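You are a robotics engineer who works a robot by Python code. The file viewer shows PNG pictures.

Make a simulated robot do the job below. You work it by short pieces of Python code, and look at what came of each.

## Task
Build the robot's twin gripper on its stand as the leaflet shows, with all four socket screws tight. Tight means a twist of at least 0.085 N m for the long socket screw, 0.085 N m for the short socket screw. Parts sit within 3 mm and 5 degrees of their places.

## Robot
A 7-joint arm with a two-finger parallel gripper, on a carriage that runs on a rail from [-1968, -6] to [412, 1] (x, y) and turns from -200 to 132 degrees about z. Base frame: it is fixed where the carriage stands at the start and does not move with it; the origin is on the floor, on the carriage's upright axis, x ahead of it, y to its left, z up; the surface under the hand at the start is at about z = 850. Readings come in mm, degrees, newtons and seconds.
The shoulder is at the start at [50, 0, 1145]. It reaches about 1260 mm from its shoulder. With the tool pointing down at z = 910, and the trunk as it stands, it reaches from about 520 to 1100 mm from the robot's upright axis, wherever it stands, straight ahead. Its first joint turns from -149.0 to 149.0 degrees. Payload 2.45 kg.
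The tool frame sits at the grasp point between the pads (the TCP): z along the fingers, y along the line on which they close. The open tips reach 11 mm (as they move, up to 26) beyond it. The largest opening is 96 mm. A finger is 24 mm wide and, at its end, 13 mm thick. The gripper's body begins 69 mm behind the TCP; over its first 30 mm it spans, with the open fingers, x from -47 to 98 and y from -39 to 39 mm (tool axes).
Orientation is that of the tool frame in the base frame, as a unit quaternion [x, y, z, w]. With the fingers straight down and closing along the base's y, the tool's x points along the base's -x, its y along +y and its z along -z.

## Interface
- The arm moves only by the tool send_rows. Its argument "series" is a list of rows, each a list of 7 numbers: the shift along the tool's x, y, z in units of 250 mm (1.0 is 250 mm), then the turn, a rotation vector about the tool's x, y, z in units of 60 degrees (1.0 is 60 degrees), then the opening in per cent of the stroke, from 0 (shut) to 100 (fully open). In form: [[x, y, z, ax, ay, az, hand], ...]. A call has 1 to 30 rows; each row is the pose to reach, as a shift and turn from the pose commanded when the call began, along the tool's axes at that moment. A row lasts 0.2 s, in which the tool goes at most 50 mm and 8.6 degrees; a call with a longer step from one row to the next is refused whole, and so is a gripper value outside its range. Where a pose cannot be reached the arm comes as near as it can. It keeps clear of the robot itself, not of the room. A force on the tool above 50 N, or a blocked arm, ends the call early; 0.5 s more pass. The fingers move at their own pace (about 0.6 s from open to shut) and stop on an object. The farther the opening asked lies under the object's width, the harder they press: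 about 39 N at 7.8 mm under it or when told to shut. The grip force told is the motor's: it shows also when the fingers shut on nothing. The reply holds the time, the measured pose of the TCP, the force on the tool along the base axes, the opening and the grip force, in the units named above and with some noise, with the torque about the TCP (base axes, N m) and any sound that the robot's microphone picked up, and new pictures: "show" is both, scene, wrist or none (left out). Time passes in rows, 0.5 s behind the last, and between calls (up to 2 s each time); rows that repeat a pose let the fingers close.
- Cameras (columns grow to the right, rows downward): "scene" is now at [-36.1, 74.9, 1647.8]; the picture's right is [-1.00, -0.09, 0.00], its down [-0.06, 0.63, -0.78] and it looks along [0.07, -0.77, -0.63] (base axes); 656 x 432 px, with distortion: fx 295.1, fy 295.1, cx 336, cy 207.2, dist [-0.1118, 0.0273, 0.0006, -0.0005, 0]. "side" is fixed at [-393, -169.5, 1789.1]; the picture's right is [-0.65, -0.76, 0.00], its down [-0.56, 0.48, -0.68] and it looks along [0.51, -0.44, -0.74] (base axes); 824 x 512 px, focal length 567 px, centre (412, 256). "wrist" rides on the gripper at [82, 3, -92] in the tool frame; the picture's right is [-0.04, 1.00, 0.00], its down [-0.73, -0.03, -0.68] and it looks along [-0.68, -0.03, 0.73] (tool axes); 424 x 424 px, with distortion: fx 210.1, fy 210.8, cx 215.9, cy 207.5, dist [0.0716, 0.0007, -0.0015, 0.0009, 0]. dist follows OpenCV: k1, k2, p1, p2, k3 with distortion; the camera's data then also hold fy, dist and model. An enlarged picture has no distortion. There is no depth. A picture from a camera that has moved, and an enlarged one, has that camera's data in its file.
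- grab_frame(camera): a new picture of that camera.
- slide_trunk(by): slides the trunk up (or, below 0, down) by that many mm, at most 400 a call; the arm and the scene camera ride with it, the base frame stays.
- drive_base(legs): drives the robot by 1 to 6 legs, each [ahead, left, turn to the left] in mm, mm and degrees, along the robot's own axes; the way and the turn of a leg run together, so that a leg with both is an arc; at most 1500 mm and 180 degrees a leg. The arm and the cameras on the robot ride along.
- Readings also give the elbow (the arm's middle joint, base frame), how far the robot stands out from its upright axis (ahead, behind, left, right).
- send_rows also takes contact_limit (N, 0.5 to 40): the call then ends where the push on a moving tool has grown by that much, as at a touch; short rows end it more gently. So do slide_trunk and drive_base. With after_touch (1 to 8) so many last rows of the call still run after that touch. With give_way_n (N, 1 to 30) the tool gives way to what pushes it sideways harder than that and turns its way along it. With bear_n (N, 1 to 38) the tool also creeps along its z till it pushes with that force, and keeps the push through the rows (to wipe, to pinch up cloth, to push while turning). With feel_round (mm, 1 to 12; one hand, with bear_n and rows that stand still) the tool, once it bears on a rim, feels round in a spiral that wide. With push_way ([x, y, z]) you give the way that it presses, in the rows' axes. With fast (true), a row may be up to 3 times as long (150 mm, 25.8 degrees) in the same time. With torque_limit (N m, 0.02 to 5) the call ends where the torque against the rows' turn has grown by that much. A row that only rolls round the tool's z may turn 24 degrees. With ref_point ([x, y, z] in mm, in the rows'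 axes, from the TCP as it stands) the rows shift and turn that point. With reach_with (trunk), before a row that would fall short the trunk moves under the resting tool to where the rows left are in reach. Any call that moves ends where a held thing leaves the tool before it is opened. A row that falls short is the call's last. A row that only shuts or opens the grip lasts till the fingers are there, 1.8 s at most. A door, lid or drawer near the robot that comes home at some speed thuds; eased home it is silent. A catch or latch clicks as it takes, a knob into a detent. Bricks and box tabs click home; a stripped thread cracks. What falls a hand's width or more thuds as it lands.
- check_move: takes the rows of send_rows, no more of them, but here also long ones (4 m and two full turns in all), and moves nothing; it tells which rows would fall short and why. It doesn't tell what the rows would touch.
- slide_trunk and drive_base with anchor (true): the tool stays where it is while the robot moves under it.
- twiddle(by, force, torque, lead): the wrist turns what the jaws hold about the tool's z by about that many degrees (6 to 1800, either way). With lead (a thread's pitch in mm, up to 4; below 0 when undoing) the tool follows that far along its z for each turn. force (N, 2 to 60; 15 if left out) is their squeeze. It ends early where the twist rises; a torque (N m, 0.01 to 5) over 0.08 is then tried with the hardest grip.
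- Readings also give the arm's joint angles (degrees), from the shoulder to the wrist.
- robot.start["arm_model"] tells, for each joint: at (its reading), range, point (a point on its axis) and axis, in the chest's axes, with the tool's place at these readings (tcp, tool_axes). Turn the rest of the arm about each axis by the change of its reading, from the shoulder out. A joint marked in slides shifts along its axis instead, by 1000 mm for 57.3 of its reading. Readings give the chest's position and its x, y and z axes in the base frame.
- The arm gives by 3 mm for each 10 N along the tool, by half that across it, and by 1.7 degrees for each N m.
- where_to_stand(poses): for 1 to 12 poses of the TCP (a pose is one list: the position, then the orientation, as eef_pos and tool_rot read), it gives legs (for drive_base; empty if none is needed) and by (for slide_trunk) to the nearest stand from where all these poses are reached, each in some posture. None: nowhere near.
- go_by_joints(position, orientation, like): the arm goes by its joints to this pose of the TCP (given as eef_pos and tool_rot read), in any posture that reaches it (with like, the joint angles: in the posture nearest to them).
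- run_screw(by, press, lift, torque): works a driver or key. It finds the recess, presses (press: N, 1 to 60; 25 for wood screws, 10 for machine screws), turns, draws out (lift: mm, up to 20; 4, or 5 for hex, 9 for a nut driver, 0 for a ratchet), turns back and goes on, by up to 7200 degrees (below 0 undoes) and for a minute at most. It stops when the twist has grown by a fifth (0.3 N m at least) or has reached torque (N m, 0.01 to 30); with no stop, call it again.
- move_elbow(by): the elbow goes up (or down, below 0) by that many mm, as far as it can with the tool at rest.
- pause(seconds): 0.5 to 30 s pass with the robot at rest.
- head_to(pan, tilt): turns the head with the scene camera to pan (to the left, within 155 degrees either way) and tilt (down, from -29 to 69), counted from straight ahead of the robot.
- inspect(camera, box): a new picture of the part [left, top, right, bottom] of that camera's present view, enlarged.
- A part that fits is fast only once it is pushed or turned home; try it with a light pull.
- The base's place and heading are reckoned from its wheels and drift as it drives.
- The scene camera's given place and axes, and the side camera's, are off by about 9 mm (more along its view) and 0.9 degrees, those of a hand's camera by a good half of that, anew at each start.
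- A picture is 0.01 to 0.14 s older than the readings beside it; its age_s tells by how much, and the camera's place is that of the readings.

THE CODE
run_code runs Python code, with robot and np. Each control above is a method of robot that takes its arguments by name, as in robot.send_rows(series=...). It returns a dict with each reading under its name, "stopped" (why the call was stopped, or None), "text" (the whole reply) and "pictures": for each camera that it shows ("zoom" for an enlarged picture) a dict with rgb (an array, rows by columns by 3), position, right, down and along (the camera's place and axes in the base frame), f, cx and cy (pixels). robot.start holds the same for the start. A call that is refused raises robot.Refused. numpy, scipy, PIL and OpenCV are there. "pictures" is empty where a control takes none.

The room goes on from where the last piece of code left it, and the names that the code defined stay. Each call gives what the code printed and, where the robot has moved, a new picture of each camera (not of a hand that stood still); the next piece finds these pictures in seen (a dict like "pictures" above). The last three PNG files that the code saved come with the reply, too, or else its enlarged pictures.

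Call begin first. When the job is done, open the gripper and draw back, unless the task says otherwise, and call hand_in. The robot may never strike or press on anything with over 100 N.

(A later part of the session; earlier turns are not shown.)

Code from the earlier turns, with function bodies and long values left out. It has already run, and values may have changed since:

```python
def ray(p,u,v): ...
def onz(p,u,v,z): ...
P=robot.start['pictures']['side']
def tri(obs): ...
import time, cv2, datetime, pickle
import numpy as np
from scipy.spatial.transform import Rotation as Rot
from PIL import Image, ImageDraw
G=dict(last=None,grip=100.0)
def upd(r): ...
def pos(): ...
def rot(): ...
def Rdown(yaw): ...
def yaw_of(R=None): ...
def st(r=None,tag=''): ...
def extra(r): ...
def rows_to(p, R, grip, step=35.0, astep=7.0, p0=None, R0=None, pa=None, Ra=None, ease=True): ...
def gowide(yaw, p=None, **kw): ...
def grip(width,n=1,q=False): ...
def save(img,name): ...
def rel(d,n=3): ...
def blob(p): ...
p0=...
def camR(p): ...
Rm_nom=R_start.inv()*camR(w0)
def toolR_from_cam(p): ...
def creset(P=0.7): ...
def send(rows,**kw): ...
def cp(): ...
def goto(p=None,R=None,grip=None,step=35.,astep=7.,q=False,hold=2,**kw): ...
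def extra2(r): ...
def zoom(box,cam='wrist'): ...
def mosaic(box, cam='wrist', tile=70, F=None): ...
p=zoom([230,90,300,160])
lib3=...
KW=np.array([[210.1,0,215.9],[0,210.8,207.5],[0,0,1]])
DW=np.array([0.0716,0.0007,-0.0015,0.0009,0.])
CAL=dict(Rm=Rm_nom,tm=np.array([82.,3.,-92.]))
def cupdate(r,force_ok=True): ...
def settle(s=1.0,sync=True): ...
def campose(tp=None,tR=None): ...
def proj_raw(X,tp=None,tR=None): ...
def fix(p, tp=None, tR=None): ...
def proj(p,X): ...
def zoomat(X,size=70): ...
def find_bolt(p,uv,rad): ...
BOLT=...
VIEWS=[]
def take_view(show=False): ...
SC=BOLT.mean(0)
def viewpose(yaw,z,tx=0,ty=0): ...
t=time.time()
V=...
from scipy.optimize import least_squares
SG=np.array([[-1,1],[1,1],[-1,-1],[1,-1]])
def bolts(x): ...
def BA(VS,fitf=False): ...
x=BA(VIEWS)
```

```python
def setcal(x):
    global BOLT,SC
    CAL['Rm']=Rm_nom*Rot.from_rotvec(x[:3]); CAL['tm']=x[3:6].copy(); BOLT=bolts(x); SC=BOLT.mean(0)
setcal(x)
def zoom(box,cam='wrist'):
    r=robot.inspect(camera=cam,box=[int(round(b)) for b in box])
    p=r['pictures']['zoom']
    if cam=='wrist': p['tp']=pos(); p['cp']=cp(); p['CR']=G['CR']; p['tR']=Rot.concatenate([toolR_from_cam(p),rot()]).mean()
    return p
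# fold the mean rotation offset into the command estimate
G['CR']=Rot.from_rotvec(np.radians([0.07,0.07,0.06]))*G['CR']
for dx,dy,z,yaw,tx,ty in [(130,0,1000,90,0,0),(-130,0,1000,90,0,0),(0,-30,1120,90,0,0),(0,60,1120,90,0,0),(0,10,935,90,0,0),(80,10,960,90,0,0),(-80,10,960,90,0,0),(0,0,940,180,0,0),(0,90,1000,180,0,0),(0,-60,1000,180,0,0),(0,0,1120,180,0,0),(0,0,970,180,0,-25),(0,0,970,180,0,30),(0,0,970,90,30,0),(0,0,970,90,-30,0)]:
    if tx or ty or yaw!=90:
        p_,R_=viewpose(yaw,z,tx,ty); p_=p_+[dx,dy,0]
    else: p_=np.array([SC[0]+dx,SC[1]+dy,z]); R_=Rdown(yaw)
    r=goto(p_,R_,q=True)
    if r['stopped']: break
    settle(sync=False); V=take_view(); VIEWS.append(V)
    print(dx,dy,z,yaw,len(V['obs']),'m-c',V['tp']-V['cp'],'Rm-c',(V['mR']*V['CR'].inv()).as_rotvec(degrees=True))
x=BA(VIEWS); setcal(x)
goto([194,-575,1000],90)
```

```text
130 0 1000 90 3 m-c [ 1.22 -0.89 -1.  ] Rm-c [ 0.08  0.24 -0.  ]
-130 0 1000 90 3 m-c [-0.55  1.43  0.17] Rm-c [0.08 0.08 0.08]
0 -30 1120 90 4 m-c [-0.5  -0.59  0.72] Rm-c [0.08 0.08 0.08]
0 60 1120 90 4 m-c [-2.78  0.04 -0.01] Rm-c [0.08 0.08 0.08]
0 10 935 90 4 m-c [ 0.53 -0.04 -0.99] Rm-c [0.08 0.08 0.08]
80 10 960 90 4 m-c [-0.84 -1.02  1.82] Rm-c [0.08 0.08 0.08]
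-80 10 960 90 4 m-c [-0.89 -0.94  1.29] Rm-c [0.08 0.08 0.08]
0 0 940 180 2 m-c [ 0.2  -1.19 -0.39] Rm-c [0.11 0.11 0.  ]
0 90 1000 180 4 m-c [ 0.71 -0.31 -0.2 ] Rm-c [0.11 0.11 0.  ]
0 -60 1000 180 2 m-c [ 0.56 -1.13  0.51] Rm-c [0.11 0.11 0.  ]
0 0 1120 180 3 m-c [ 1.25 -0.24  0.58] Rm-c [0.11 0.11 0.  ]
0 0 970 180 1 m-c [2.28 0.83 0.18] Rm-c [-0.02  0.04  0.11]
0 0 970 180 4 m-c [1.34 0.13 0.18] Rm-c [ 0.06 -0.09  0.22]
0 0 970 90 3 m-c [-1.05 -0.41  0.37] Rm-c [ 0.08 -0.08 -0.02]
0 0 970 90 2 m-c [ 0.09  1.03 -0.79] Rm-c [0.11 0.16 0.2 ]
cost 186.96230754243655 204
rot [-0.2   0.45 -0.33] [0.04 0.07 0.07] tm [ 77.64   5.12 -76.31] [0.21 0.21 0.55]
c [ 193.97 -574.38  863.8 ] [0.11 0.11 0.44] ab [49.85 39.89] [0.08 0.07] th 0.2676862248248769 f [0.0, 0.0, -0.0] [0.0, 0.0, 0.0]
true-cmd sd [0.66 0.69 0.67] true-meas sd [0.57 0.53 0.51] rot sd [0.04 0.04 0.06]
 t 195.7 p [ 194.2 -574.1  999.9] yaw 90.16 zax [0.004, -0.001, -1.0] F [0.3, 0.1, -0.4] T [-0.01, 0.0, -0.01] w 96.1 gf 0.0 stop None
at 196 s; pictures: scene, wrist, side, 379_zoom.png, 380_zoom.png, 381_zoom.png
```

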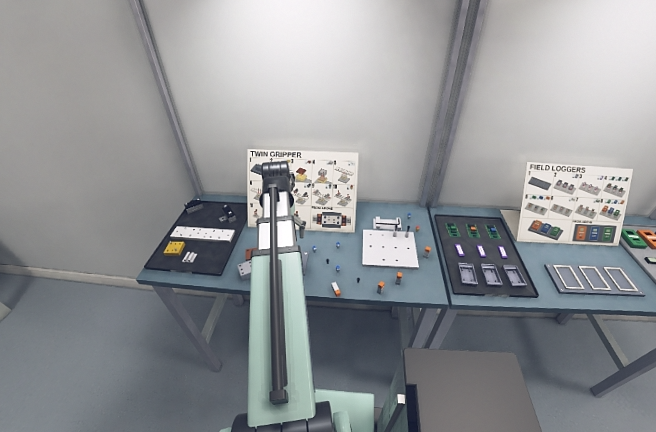

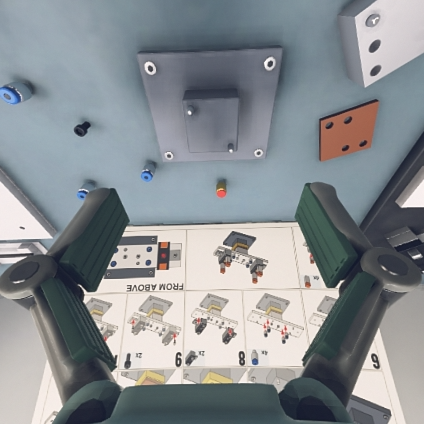

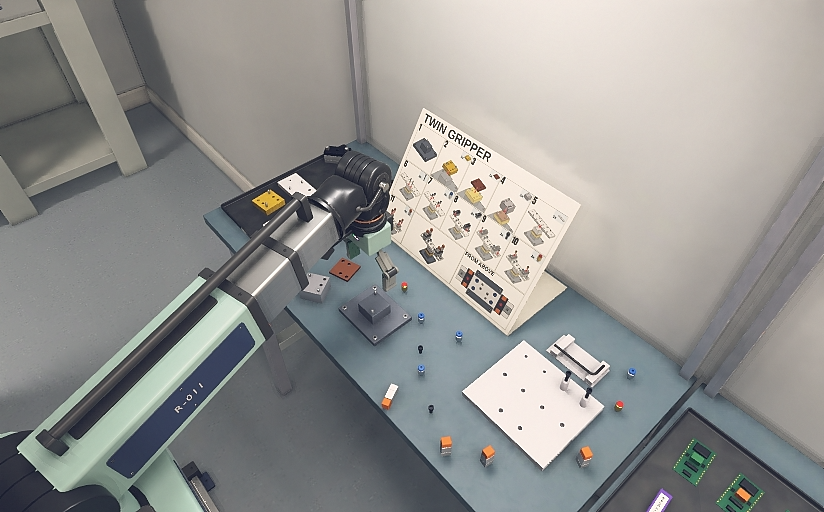

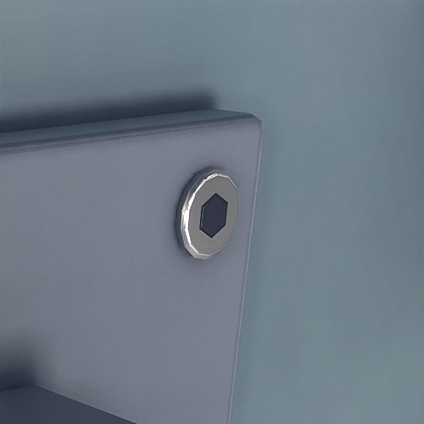

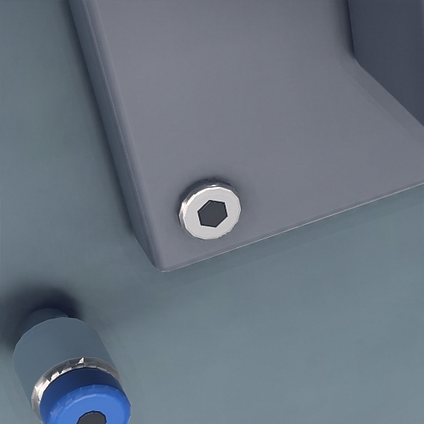

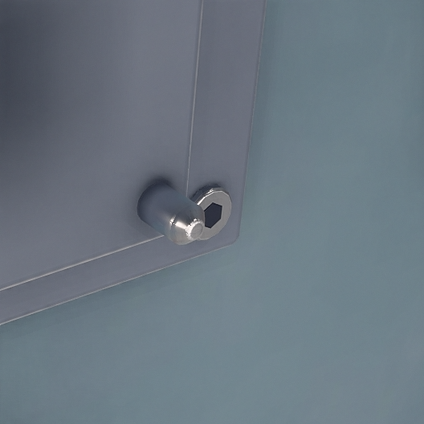

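```python
import os,glob
print(onz(P,389,396,857),onz(P,385,405,857),onz(P,394,387,857),onz(P,390,357,850))
fs=sorted(glob.glob('*_zoom.png'),key=lambda s:int(s.split('_')[0]))
fs=[f for f in fs if int(f.split('_')[0])>292]
print(len(fs),fs[:8], os.listdir('.')[:10])
ims=[cv2.resize(np.array(Image.open(f).convert('RGB')),(130,130),interpolation=cv2.INTER_AREA) for f in fs]
while len(ims)%12: ims.append(np.zeros_like(ims[0]))
save(np.vstack([np.hstack(ims[i:i+12]) for i in range(0,len(ims),12)]),'sheet')
p=zoom([350,330,470,420],'side'); save(p['rgb'],'fall')
print([ (V['j']) for V in VIEWS[20:]])
```

```text
[  21.11 -471.86  857.  ] [  11.93 -455.07  857.  ] [  29.31 -490.45  857.  ] [  87.65 -528.44  850.  ]
0 [] ['l1.png', 'now.json', '.link', 'leaf.png', 'l2.png', '.new', 'a.png', 'l3.png', '.mark', '.shown']
Traceback (most recent call last):
  File "code18", line 9, in <module>
    save(np.vstack([np.hstack(ims[i:i+12]) for i in range(0,len(ims),12)]),'sheet')
         ~~~~~~~~~^^^^^^^^^^^^^^^^^^^^^^^^^^^^^^^^^^^^^^^^^^^^^^^^^^^^^^^^
ValueError: need at least one array to concatenate
at 196 s; pictures: none, as the robot has not moved
```

```python
print([ (V['j']) for V in VIEWS[20:]])
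print(G['last']['text'])
STD=('time','eef_pos','tool_rot','wrist_force','mean force','wrist_torque','grip_width','grasp_force','joint angles','elbow','trunk travel','robot x','stands out','chest','head pan','joints allow')
LOG=[]
def upd(r):
    if 'eef_pos' in r:
        G['last']=r; LOG.append({k:v for k,v in r.items() if k!='pictures'})
        L=[l for l in r['text'].split('\n') if not l.startswith(STD)]
        if L: print('   >>',' | '.join(L))
    return r
def extra2(r): pass
def ortho(p,c,half,z,s=0.15,grid=10):
    # top view: image right = -x, image down = +y (as seen from the robot)
    hx,hy=(half,half) if np.isscalar(half) else half
    w=int(2*hx/s);h=int(2*hy/s)
    X=c[0]+hx-np.arange(w)*s; Y=c[1]-hy+np.arange(h)*s
    XX,YY=np.meshgrid(X,Y); uv=proj(p,np.c_[XX.ravel(),YY.ravel(),np.full(XX.size,z)]).astype(np.float32)
    im=cv2.remap(p['rgb'],uv[:,0].reshape(h,w),uv[:,1].reshape(h,w),cv2.INTER_CUBIC)
    return dict(rgb=im,x0=X[0],y0=Y[0],s=s,z=z)
def o2w(o,u,v): return np.array([o['x0']-u*o['s'],o['y0']+v*o['s'],o['z']])
def w2o(o,X): X=np.atleast_2d(X); return np.c_[(o['x0']-X[:,0])/o['s'],(X[:,1]-o['y0'])/o['s']]
goto([30,-520,1020],90); settle()
m=fix(mosaic([0,0,424,200],tile=140)); SV1=m
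save(m['rgb'][::-1,::-1],'sv')
```

```text
[[64.4, 96.4, 5.2, 5.2, 0.0, -96.4, 25.6], [88.6, 97.1, 3.4, 3.4, -0.1, -97.2, 1.4], [76.6, 107.1, 5.5, 5.5, -0.1, -107.2, 13.4], [74.5, 109.7, 3.1, 3.1, -0.1, -109.8, 15.5], [75.6, 90.4, 3.5, 3.5, -0.1, -90.5, 14.5], [68.4, 93.2, 4.3, 4.3, 0.0, -93.3, 21.6], [83.6, 93.3, 3.1, 3.1, -0.1, -93.3, 6.5], [74.2, 91.2, 4.0, 4.0, 0.0, -91.3, -74.1], [73.7, 98.2, 1.5, 1.5, 0.0, -98.3, -73.7], [77.5, 96.4, 5.6, 5.6, 0.0, -96.5, -77.4], [80.4, 108.4, 4.4, 4.4, 0.0, -108.4, -80.4], [88.5, 91.5, 3.3, 3.3, 25.0, -90.9, -88.2], [61.4, 89.7, 5.6, 5.6, -26.7, -103.5, -64.7], [62.3, 90.0, 5.7, 5.7, -27.0, -103.4, 24.5], [91.8, 89.9, 3.5, 3.5, 29.9, -91.0, -1.7]]
time: 195.7
eef_pos: [194.2, -574.1, 999.9]
tool_rot: [0.706, 0.708, 0.001, 0.002]
wrist_force: [0.3, 0.1, -0.4]
mean force: [-0.16, 0.29, -0.06]
wrist_torque: [-0.01, 0.0, -0.01]
grip_width: 96.1
grasp_force: 0.0
joint angles: [76.0, 96.9, 3.9, 3.9, 0.2, -96.7, 13.8]
elbow: [168.9, -477.8, 1203.8]
joints allow a turn about the tool's z of: [150.0, -180.0]
trunk travel left (down, up): [-650.0, 60.0]
robot x, y, heading: [-2.2, 2.1, 0.2]
stands out: [623.0, 2178.0, 220.0, 621.0]
chest position: [0.2, 0.2, 1144.9]
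chest axes: [[1.0, 0.0, 0.0], [0.0, 1.0, 0.0], [0.0, 0.0, 1.0]]
head pan, tilt: [-84.6, 39.2]
 t 197.6 p [  31.8 -518.3 1021.1] yaw 90.16 zax [0.007, -0.001, -1.0] F [-0.9, 0.8, -0.1] T [0.01, 0.01, -0.01] w 96.1 gf 0.0 stop None
at 199 s; pictures: scene, wrist, side, sv.png
```

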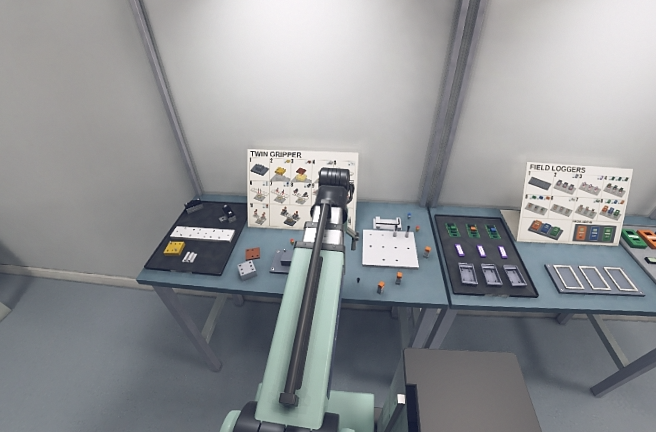

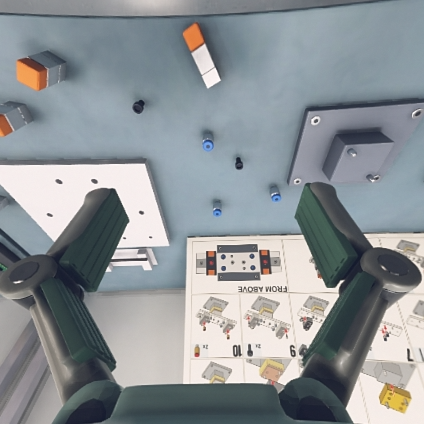

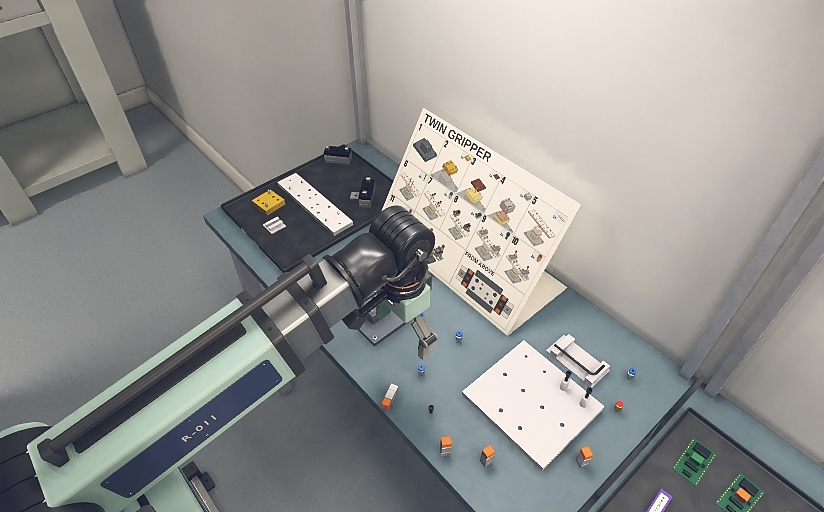

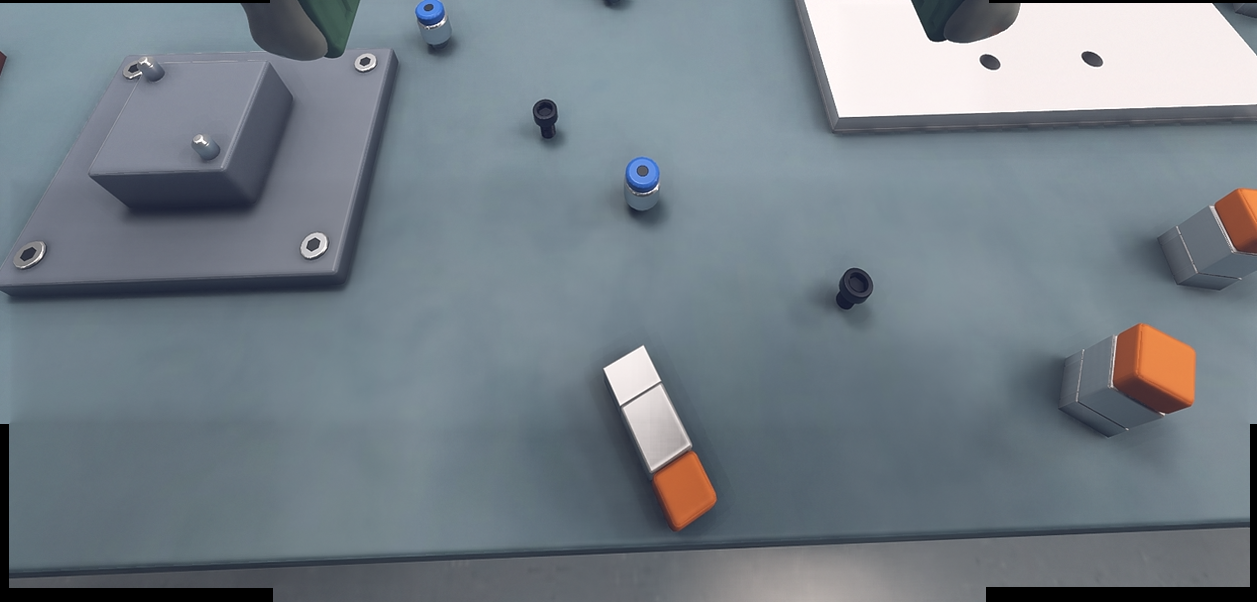

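```python
def grip(width,q=False):
    g=float(np.clip(width/96.*100,0,100))
    r=send([[0,0,0,0,0,0,g]])
    if not r['stopped']: r=send([[0,0,0,0,0,0,g]]*3)
    if not q: st(r,'grip')
    return r
def toolpic(p):
    q=dict(p); M=CAL['Rm'].as_matrix(); q.update(position=CAL['tm'].copy(),right=M[:,0],down=M[:,1],along=M[:,2]); return q
def onplane(p,u,v,ax,val):
    o,d=ray(p,u,v); return o+d*(val-o[ax])/d[ax]
FP={}
ims=[]
for w in (96,60,40,20,8,0):
    grip(w); p=toolpic(zoom([90,110,330,350])); FP[w]=(p,G['last']['grip_width']); ims.append(p['rgb'])
save(np.vstack([np.hstack(ims[:3]),np.hstack(ims[3:])]),'fing')
```

```text
grip t 199.6 p [  31.8 -518.2 1021.1] yaw 90.16 zax [0.006, 0.0, -1.0] F [0.0, 0.1, 0.0] T [-0.03, 0.01, 0.04] w 96.1 gf 0.1 stop None
grip t 201.1 p [  31.8 -518.2 1021.1] yaw 90.16 zax [0.006, 0.0, -1.0] F [0.4, 0.2, -0.6] T [-0.01, -0.01, -0.04] w 60.2 gf 0.0 stop None
grip t 202.4 p [  31.8 -518.2 1021.1] yaw 90.16 zax [0.004, -0.001, -1.0] F [0.2, 0.3, 0.4] T [0.03, -0.03, 0.0] w 40.0 gf 0.1 stop None
grip t 203.7 p [  31.8 -518.2 1021.1] yaw 90.16 zax [0.004, -0.001, -1.0] F [0.2, -0.2, -0.2] T [0.01, 0.02, -0.01] w 19.9 gf 0.0 stop None
grip t 205.0 p [  31.8 -518.2 1021.1] yaw 90.16 zax [0.004, -0.001, -1.0] F [0.0, -0.6, -0.3] T [0.0, -0.04, 0.03] w 8.1 gf 0.1 stop None
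grip t 206.5 p [  31.8 -518.2 1021.1] yaw 90.16 zax [0.004, -0.001, -1.0] F [0.1, -1.3, 0.2] T [0.01, -0.02, -0.01] w 0.1 gf 31.7 stop None
at 207 s; pictures: scene, wrist, side, fing.png
```

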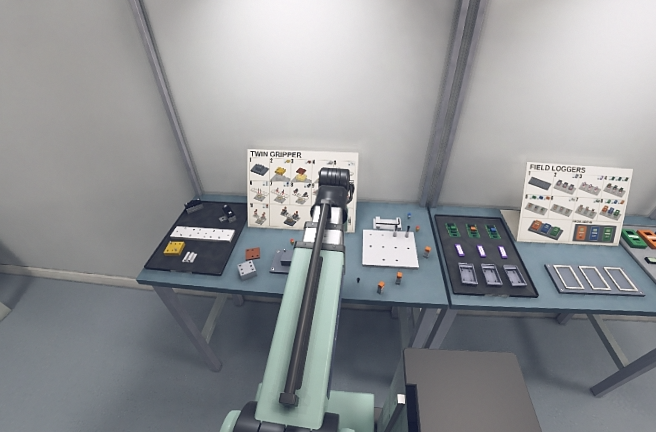

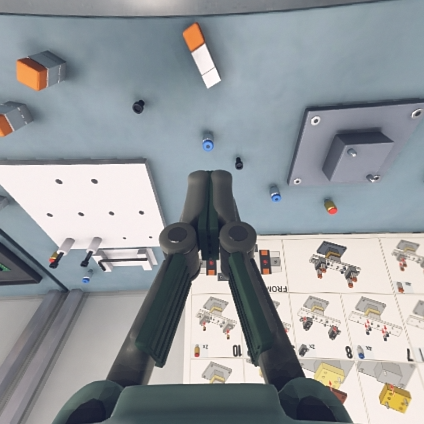

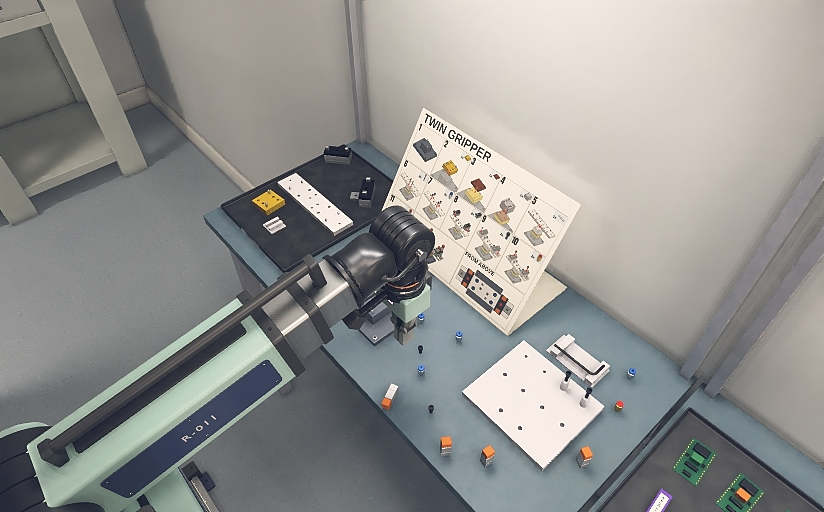

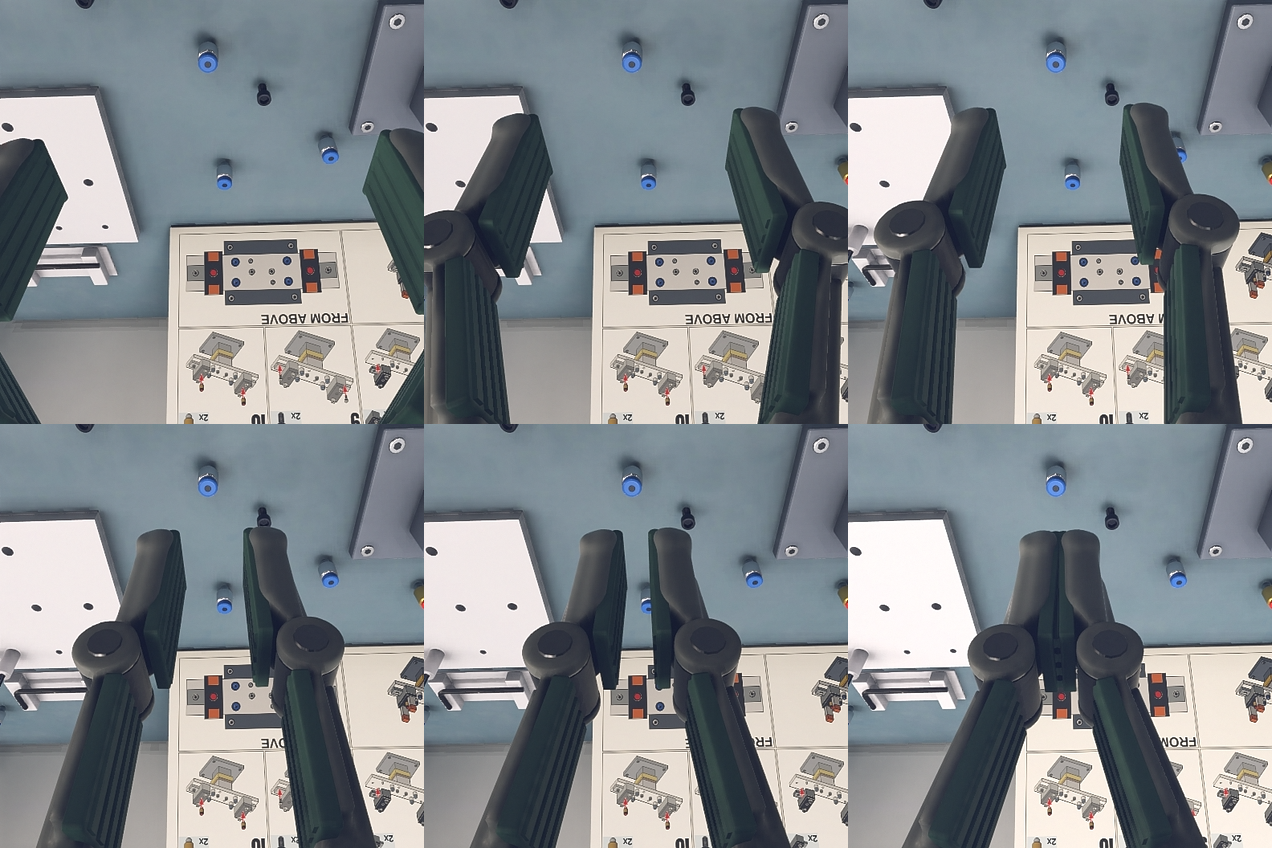

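```python
pts={96:[(41,139),(67,198),(382,130),(363,189)],60:[(538-424,115),(553-424,172),(734-424,109),(725-424,164)],40:[(995-848,109),(1006-848,165),(1123-848,105),(1119-848,160)],20:[(179,531-424),(186,587-424),(244,529-424),None],8:[(622-424,531-424),None,(649-424,530-424),None],0:[(1058-848,532-424),None,None,None]}
for w,L in pts.items():
    p,ww=FP[w]
    for k,uv in enumerate(L):
        if uv is None: continue
        sg=-1 if k<2 else 1
        print(w,k,'y-plane',onplane(p,*uv,1,sg*ww/2),'x-plane',onplane(p,*uv,0,11 if k%2==0 else -11))
grip(60)
p=toolpic(zoom([130,150,200,220]));p2=toolpic(zoom([240,150,310,220]))
save(np.hstack([p['rgb'],p2['rgb']])*1.0,'tips'); TP=(p,p2)
```

```text
96 0 y-plane [ 12.89 -48.05   9.28] x-plane [ 11.   -49.61  11.78]
96 1 y-plane [-11.24 -48.05   9.05] x-plane [-11.   -47.91   8.82]
96 2 y-plane [12.91 48.05  9.4 ] x-plane [11.   49.31 11.92]
96 3 y-plane [-10.7   48.05   9.56] x-plane [-11.    48.2    9.85]
60 0 y-plane [ 11.8  -30.1   22.02] x-plane [ 11.   -30.53  23.21]
60 1 y-plane [-11.98 -30.1   21.74] x-plane [-11.   -29.71  20.66]
60 2 y-plane [12.55 30.1  21.31] x-plane [11.   30.7  23.64]
60 3 y-plane [-10.63  30.1   22.26] x-plane [-11.    30.2   22.68]
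40 0 y-plane [ 12.46 -20.    23.86] x-plane [ 11.   -20.56  26.1 ]
40 1 y-plane [-11.02 -20.    23.99] x-plane [-11.   -20.    23.97]
40 2 y-plane [11.55 20.   25.58] x-plane [11.   20.12 26.42]
40 3 y-plane [-10.97  20.    25.14] x-plane [-11.    20.01  25.18]
20 0 y-plane [12.95 -9.95 23.74] x-plane [ 11.   -10.4   26.76]
20 1 y-plane [-10.02  -9.95  23.55] x-plane [-11.   -10.12  24.67]
20 2 y-plane [15.82  9.95 19.44] x-plane [11.   10.33 26.9 ]
8 0 y-plane [12.91 -4.05 23.52] x-plane [11.   -4.32 26.46]
8 2 y-plane [-6.75  4.05 54.04] x-plane [11.    4.27 26.62]
0 0 y-plane [16.14 -0.05 17.83] x-plane [11.   -0.48 25.7 ]
grip t 208.0 p [  31.8 -518.2 1021.1] yaw 90.16 zax [0.006, 0.0, -1.0] F [-0.6, -0.5, 1.2] T [0.03, 0.0, 0.0] w 60.0 gf 0.1 stop None
at 208 s; pictures: scene, wrist, side, tips.png
```

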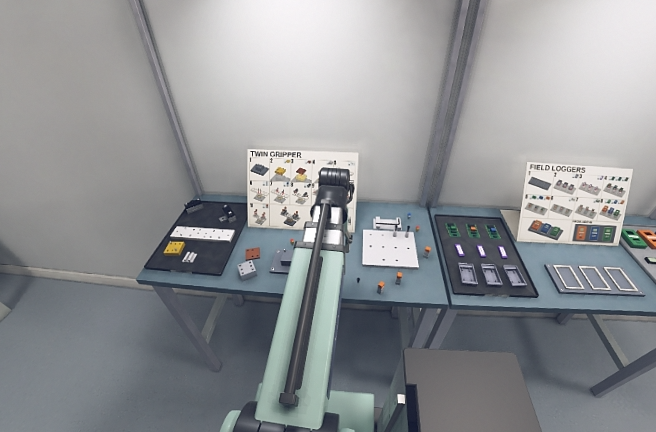

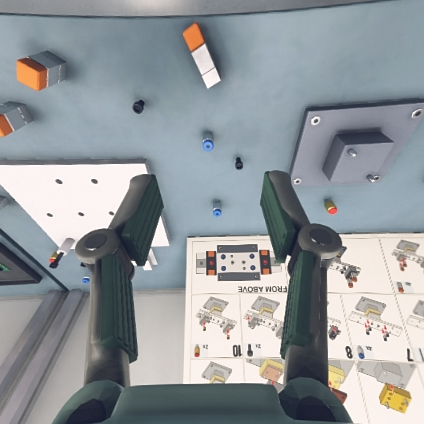

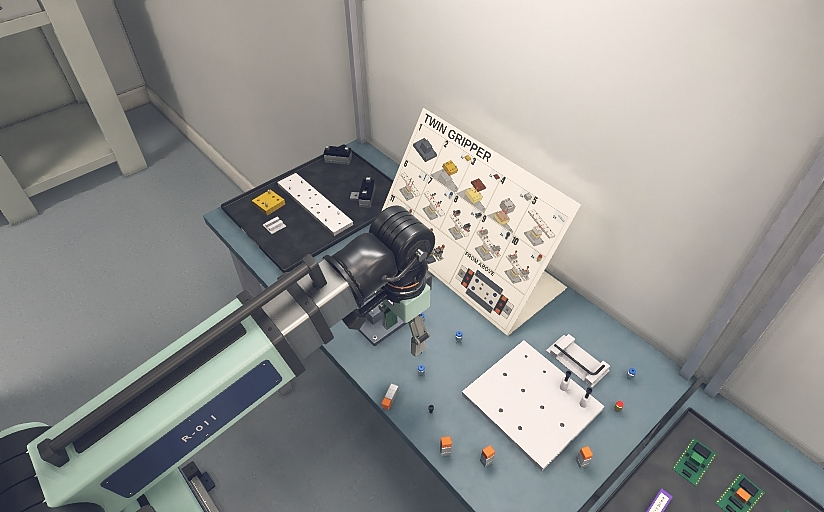

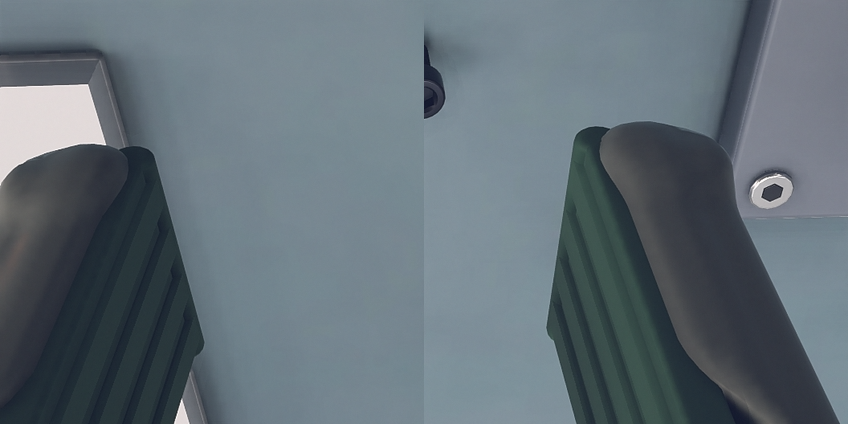

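```python
def tipz(w): return 26-53+np.sqrt(53**2-(w/2-11)**2)
def locate(V=None,verbose=True):
    V=V or take_view()
    R0=V['tR']; p0=(V['tp']+V['cp'])/2
    def res(d):
        R=Rot.from_rotvec(d[3:])*R0; o=p0+d[:3]+R.apply(CAL['tm']); Rc=R*CAL['Rm']; out=[]
        for i,a,b in V['obs']:
            Y=Rc.inv().apply(BOLT[i]-o); out+=[(Y[0]/Y[2]-a)*1260/0.6,(Y[1]/Y[2]-b)*1260/0.6]
        return np.r_[out,d[:3]/0.55,np.degrees(d[3:])/0.07]
    s=least_squares(res,np.zeros(6),x_scale='jac'); d=s.x
    p=p0+d[:3]; R=Rot.from_rotvec(d[3:])*R0
    if verbose: print('locate n',len(V['obs']),'cost %.1f'%(2*s.cost),'p',p,'p-cmd',p-V['cp'],'p-meas',p-V['tp'],'dR',(R*V['CR'].inv()).as_rotvec(degrees=True))
    return p,R
def boxof(c,half,zs):
    hx,hy=(half,half) if np.isscalar(half) else half
    X=np.array([[c[0]+a*hx,c[1]+b*hy,z] for a in(-1,1) for b in(-1,1) for z in zs]); uv=proj_raw(X)
    return [max(0,np.nanmin(uv[:,0])),max(0,np.nanmin(uv[:,1])),min(424,np.nanmax(uv[:,0])),min(424,np.nanmax(uv[:,1]))]
def shot(c,half,zs,tile=70,pose=None):
    b=boxof(c,half,zs); m=mosaic(b,tile=tile)
    return fix(m,*(pose or (None,None)))
grip(96,q=True)
STV=[]
for dx,dy,yaw in [(-60,10,90),(60,10,90)]:
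    goto([194+dx,-574+dy,975],yaw,q=True); settle(); pose=locate()
    STV.append(shot(SC,28,(870,900),pose=pose))
h=max(p['rgb'].shape[0] for p in STV)
def hcat(ims):
    h=max(i.shape[0] for i in ims); return np.hstack([np.pad(i,((0,h-i.shape[0]),(0,0),(0,0))) for i in ims])
print([p['rgb'].shape for p in STV])
save(STV[0]['rgb'],'s0'); save(STV[1]['rgb'],'s1')
```

```text
locate n 3 cost 0.8 p [ 133.48 -565.    975.09] p-cmd [-0.39 -0.76  0.03] p-meas [ 0.38  0.7  -0.41] dR [ 0.01  0.02 -0.09]
locate n 3 cost 4.6 p [ 251.64 -564.03  973.94] p-cmd [-2.04 -0.1  -0.83] p-meas [ 0.04 -0.63  0.74] dR [0.06 0.14 0.03]
[(497, 567, 3), (485, 578, 3)]
at 215 s; pictures: scene, wrist, side, s0.png, s1.png
```

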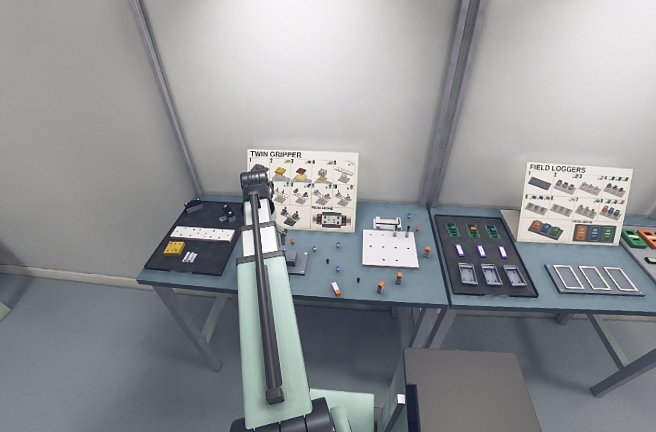

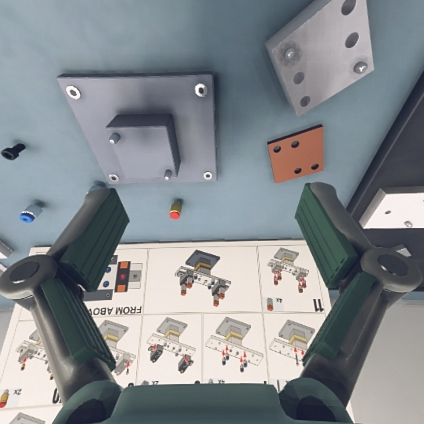

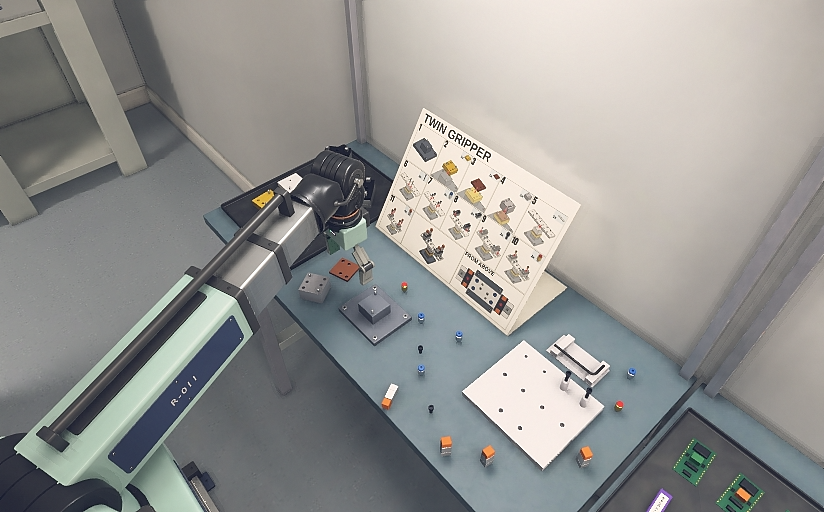

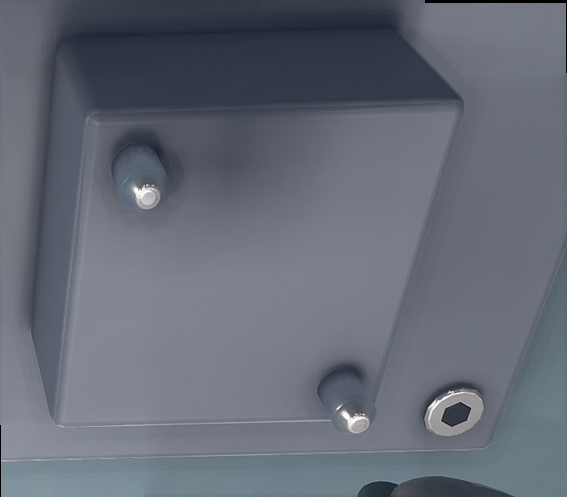

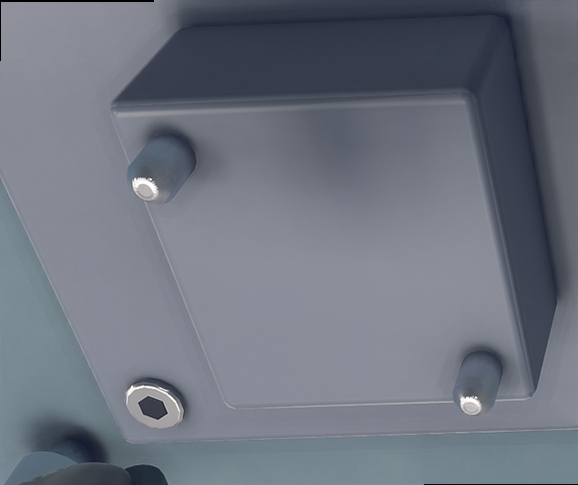

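```python
a,b=STV
for n,u1,u2 in [('pinA',(148,198),(145,189)),('pinB',(358,423),(471,407)),('c1',(90,113),(113,107)),('c2',(463,103),(472,95)),('c3',(57,425),(229,406)),('base c2',(399,29),(505,17)),('base c1',(60,38),(183,28))]:
    print(n,tri([(a,*u1),(b,*u2)]))
SV={}
def survey(name,c,half,zs,views,tile=70):
    L=[]
    for p_,yaw in views:
        r=goto(p_,yaw,q=True); assert not r['stopped']
        settle(); L.append(shot(c,half,zs,tile))
    SV[name]=L; return L
goto([400,-570,1000],90,q=True)
L=survey('yellow',[620,-581],42,(850,880),[([560,-575,975],90),([680,-575,975],90)])
save(L[0]['rgb'],'s0'); save(L[1]['rgb'],'s1')
```

```text
pinA (array([ 176.87, -557.57,  899.41]), [0.07542648200689336, 0.07542648200695432])
pinB (array([ 210.96, -591.39,  899.33]), [0.1385104766337813, 0.13851047663372487])
c1 (array([ 170.84, -551.62,  888.09]), [0.05598058992208849, 0.055980589922174216])
c2 (array([ 216.99, -551.47,  888.44]), [0.10105925392439437, 0.10105925392458678])
c3 (array([ 171.17, -597.49,  888.88]), [0.06957843085360464, 0.06957843085360628])
base c2 (array([ 217.33, -551.04,  862.69]), [0.040835075689315735, 0.04083507568906611])
base c1 (array([ 170.75, -551.58,  861.02]), [0.013270317106591547, 0.013270317106550392])
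!! off target [0.4 1.5 3.4]
at 223 s; pictures: scene, wrist, side, s0.png, s1.png
```

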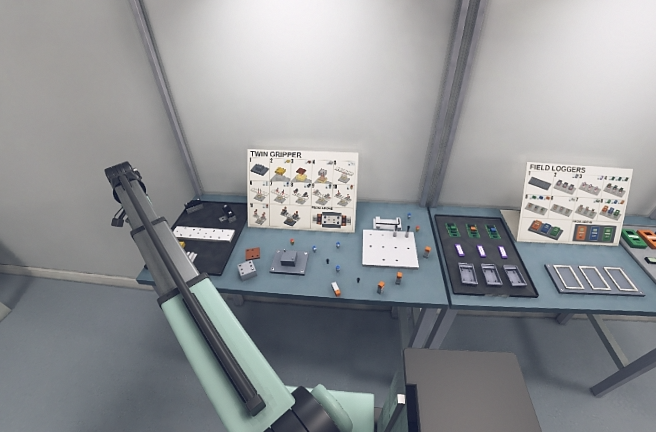

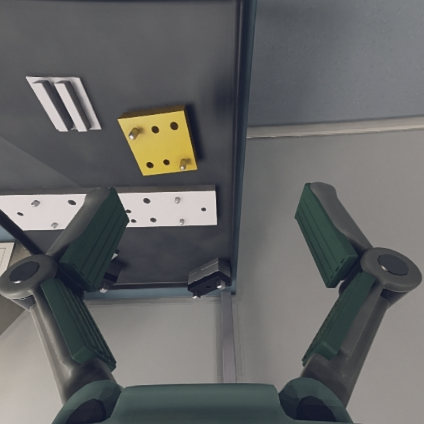

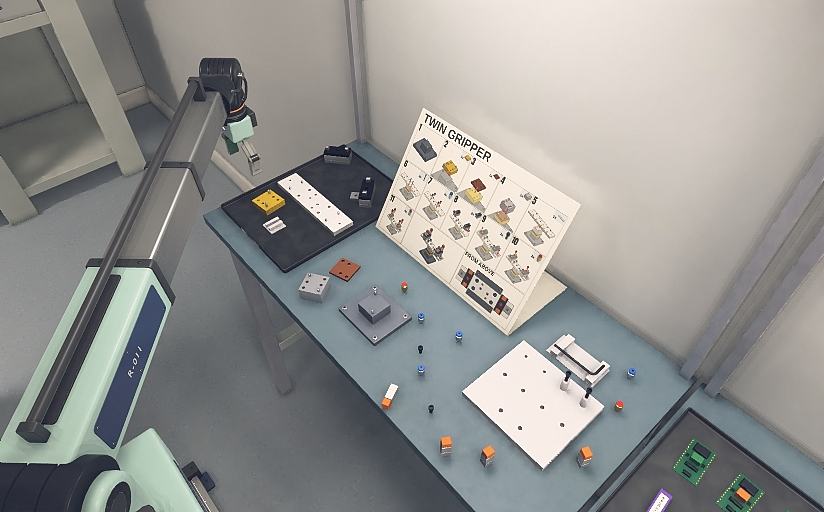

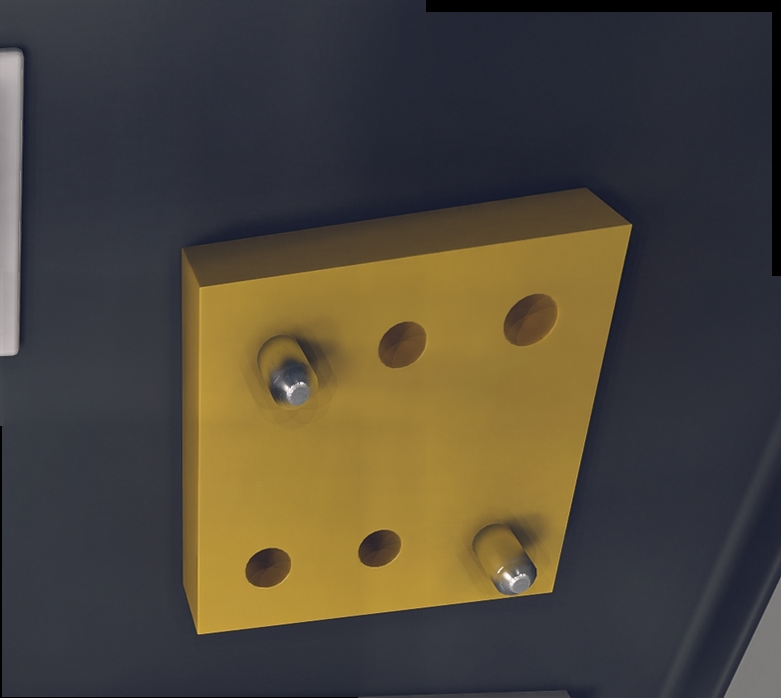

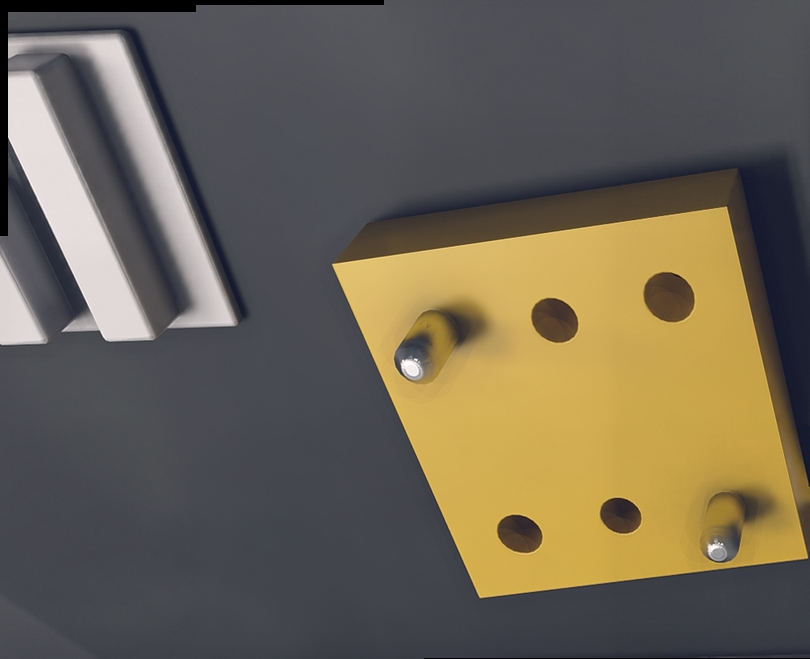

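```python
def T2(L,items):
    out={}
    for n,*uvs in items:
        X,e=tri([(p,*uv) for p,uv in zip(L,uvs) if uv is not None]); out[n]=X; print(n,X,'err %.2f'%max(e))
    return out
Y=T2(SV['yellow'],[('c1',(200,287),(332,264)),('c2',(632,225),(727,207)),('c3',(552,592),(807,558)),('c4',(198,634),(480,598)),('b1',(181,248),(368,223)),('b2',(586,187),(738,169)),('h1',(530,320),(669,297)),('h2',(268,568),(520,534)),('s1',(402,344),(555,320)),('s2',(380,548),(621,516)),('p1',(296,394),(412,369)),('p2',(518,584),(717,551))])
for i,j in [('c1','c2'),('c2','c3'),('c3','c4'),('c4','c1'),('h1','h2'),('s1','s2'),('p1','p2')]:
    d=Y[j]-Y[i]; print(i,j,np.linalg.norm(d).round(2),np.degrees(np.arctan2(d[1],d[0])).round(2))
```

```text
c1 [ 602.55 -564.17  869.2 ] err 0.40
c2 [ 658.1  -557.98  869.81] err 0.34
c3 [ 664.05 -613.13  870.24] err 0.18
c4 [ 608.67 -619.82  869.29] err 0.27
b1 [ 602.46 -564.39  852.96] err 0.39
b2 [ 658.   -557.96  854.1 ] err 0.47
h1 [ 648.37 -569.96  869.66] err 0.31
h2 [ 618.29 -607.73  869.38] err 0.25
s1 [ 631.6  -572.84  869.39] err 0.37
s2 [ 635.17 -604.7   869.65] err 0.30
p1 [ 614.39 -573.91  881.88] err 0.31
p2 [ 651.98 -603.82  882.32] err 0.11
c1 c2 55.89 6.36
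c2 c3 55.48 -83.84
c3 c4 55.79 -173.11
c4 c1 55.99 96.28
h1 h2 48.28 -128.54
s1 s2 32.05 -83.61
p1 p2 48.04 -38.51
at 223 s; pictures: none, as the robot has not moved
```

```python
def find_dark(p,X,area=(10,30),half=7,maxd=3.5,dark=True):
    # centre of a dark patch in the horizontal plane through X; returns 3D point and area
    s=0.07; o=ortho(p,X,half,X[2],s)
    g=cv2.GaussianBlur(cv2.cvtColor(o['rgb'],cv2.COLOR_RGB2GRAY).astype(np.float32),(0,0),1.5)
    if not dark: g=255-g
    c=[]
    lo,hi=np.percentile(g,[1,99])
    for th in np.linspace(lo,hi,26)[1:-1]:
        cs,h=cv2.findContours((g<th).astype(np.uint8),cv2.RETR_CCOMP,cv2.CHAIN_APPROX_NONE)
        for k,hh in zip(cs,h[0] if h is not None else []):
            if hh[3]>=0: continue
            M=cv2.moments(k); A=M['m00']*s*s
            if not area[0]<A<area[1]: continue
            if M['m00']/cv2.contourArea(cv2.convexHull(k))<0.95: continue
            cov=np.array([[M['mu20'],M['mu11']],[M['mu11'],M['mu02']]]); ev=np.linalg.eigvalsh(cov)
            if ev[0]/ev[1]<0.8: continue
            Y=o2w(o,M['m10']/M['m00'],M['m01']/M['m00'])
            if np.linalg.norm(Y-X)<maxd: c.append(np.r_[Y,A])
    if not c: return None
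    c=np.array(c); m=np.median(c,0); return m[:3],m[3],len(c)
def take_view(show=False,which=range(4)):
    obs=[];ims=[];pl=None
    for i in which:
        X=BOLT[i]; p=zoomat(X)
        if p is None: continue
        q=fix(p); f=find_dark(q,X,(9,26)); im=p['rgb'].copy()
        if f is not None:
            c=proj(q,f[0])[0]; obs.append((i,(c[0]-p['cx'])/p['f'],(c[1]-p['cy'])/p['f']))
            cv2.drawMarker(im,tuple(int(round(x)) for x in c),(255,0,0),cv2.MARKER_CROSS,12,2)
        ims.append(im); pl=p
    V=dict(obs=obs,tp=pl['tp'],cp=pl['cp'],tR=pl['tR'],CR=pl['CR'],mR=rot(),campos=pl['position'],j=G['last']['joint angles'])
    if show: save(np.hstack(ims),'v')
    return V
def chk(r):
    if r['stopped']: raise RuntimeError('stopped: '+str(r['stopped']))
    return r
def approach(xy,yaw,ztcp,wopen,zabove=None):
    za=zabove or ztcp+45
    chk(goto([xy[0],xy[1],za],yaw,grip=wopen/.96,q=True)); settle(0.6)
    r=goto([xy[0],xy[1],ztcp],yaw,step=8,contact_limit=6)
    return r
yc=np.mean([Y[k] for k in('c1','c2','c3','c4','h1','h2','s1','s2')],0); print(yc)
chk(goto([yc[0],yc[1],930],96.4,grip=72/.96))
r=approach(yc,96.4,853.5+3.5+tipz(56),72)
```

```text
[ 633.35 -588.79  869.58]
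 t 224.1 p [ 632.4 -588.9  928.1] yaw 96.49 zax [-0.003, -0.0, -1.0] F [0.5, 0.5, -0.7] T [-0.02, -0.01, 0.0] w 72.3 gf 0.0 stop None
 t 227.9 p [ 632.6 -589.7  881.1] yaw 96.49 zax [-0.003, -0.0, -1.0] F [0.8, -0.2, -0.2] T [-0.04, -0.01, -0.02] w 72.3 gf 0.1 stop None
at 228 s; pictures: scene, wrist, side
```

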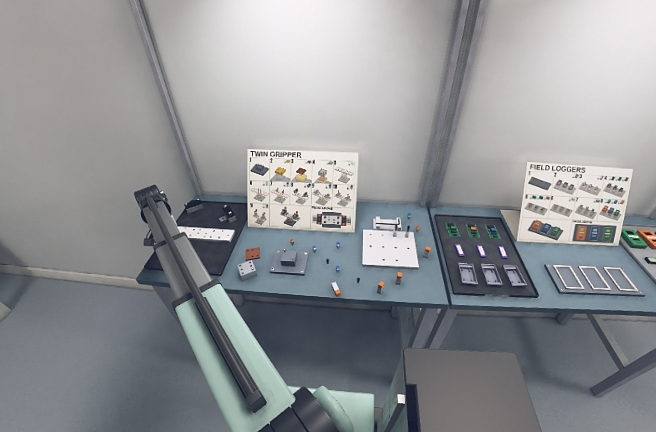

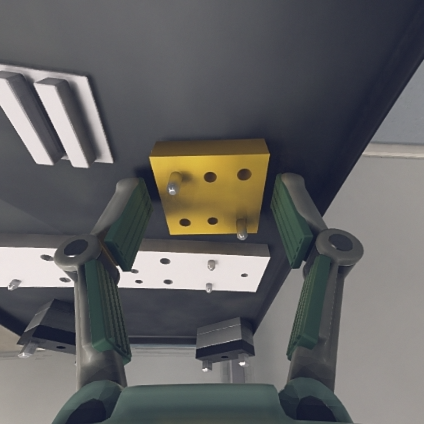

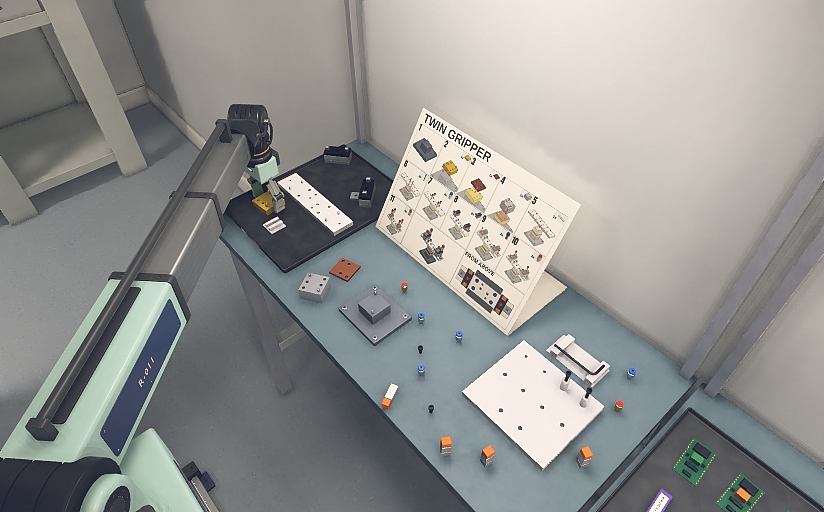

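```python
grip(48)
chk(goto(cp()+[0,0,10],step=4)); chk(goto(cp()+[0,0,80])); r=settle(); st(r); print(r['mean force'])
H=toolpic(mosaic([140,130,280,250])); save(H['rgb'],'h')
```

```text
grip t 229.8 p [ 632.4 -589.6  881.3] yaw 96.49 zax [-0.003, -0.0, -1.0] F [0.3, 0.4, 3.1] T [-0.07, 0.08, -0.03] w 56.0 gf 38.0 stop None
 t 231.3 p [ 631.8 -589.8  890.3] yaw 96.49 zax [-0.003, -0.0, -1.0] F [0.1, -0.4, -0.6] T [0.0, 0.03, 0.04] w 56.0 gf 38.5 stop None
 t 233.0 p [ 634.5 -590.6  968.1] yaw 96.49 zax [-0.003, -0.0, -1.0] F [-0.8, 0.2, -1.2] T [0.0, 0.04, 0.02] w 56.0 gf 38.2 stop None
 t 234.0 p [ 634.5 -590.7  968.4] yaw 96.49 zax [-0.003, -0.0, -1.0] F [-0.5, 0.8, -1.8] T [0.02, -0.01, -0.01] w 56.0 gf 38.6 stop None
[-0.21, -0.33, -1.33]
at 234 s; pictures: scene, wrist, side, h.png
```

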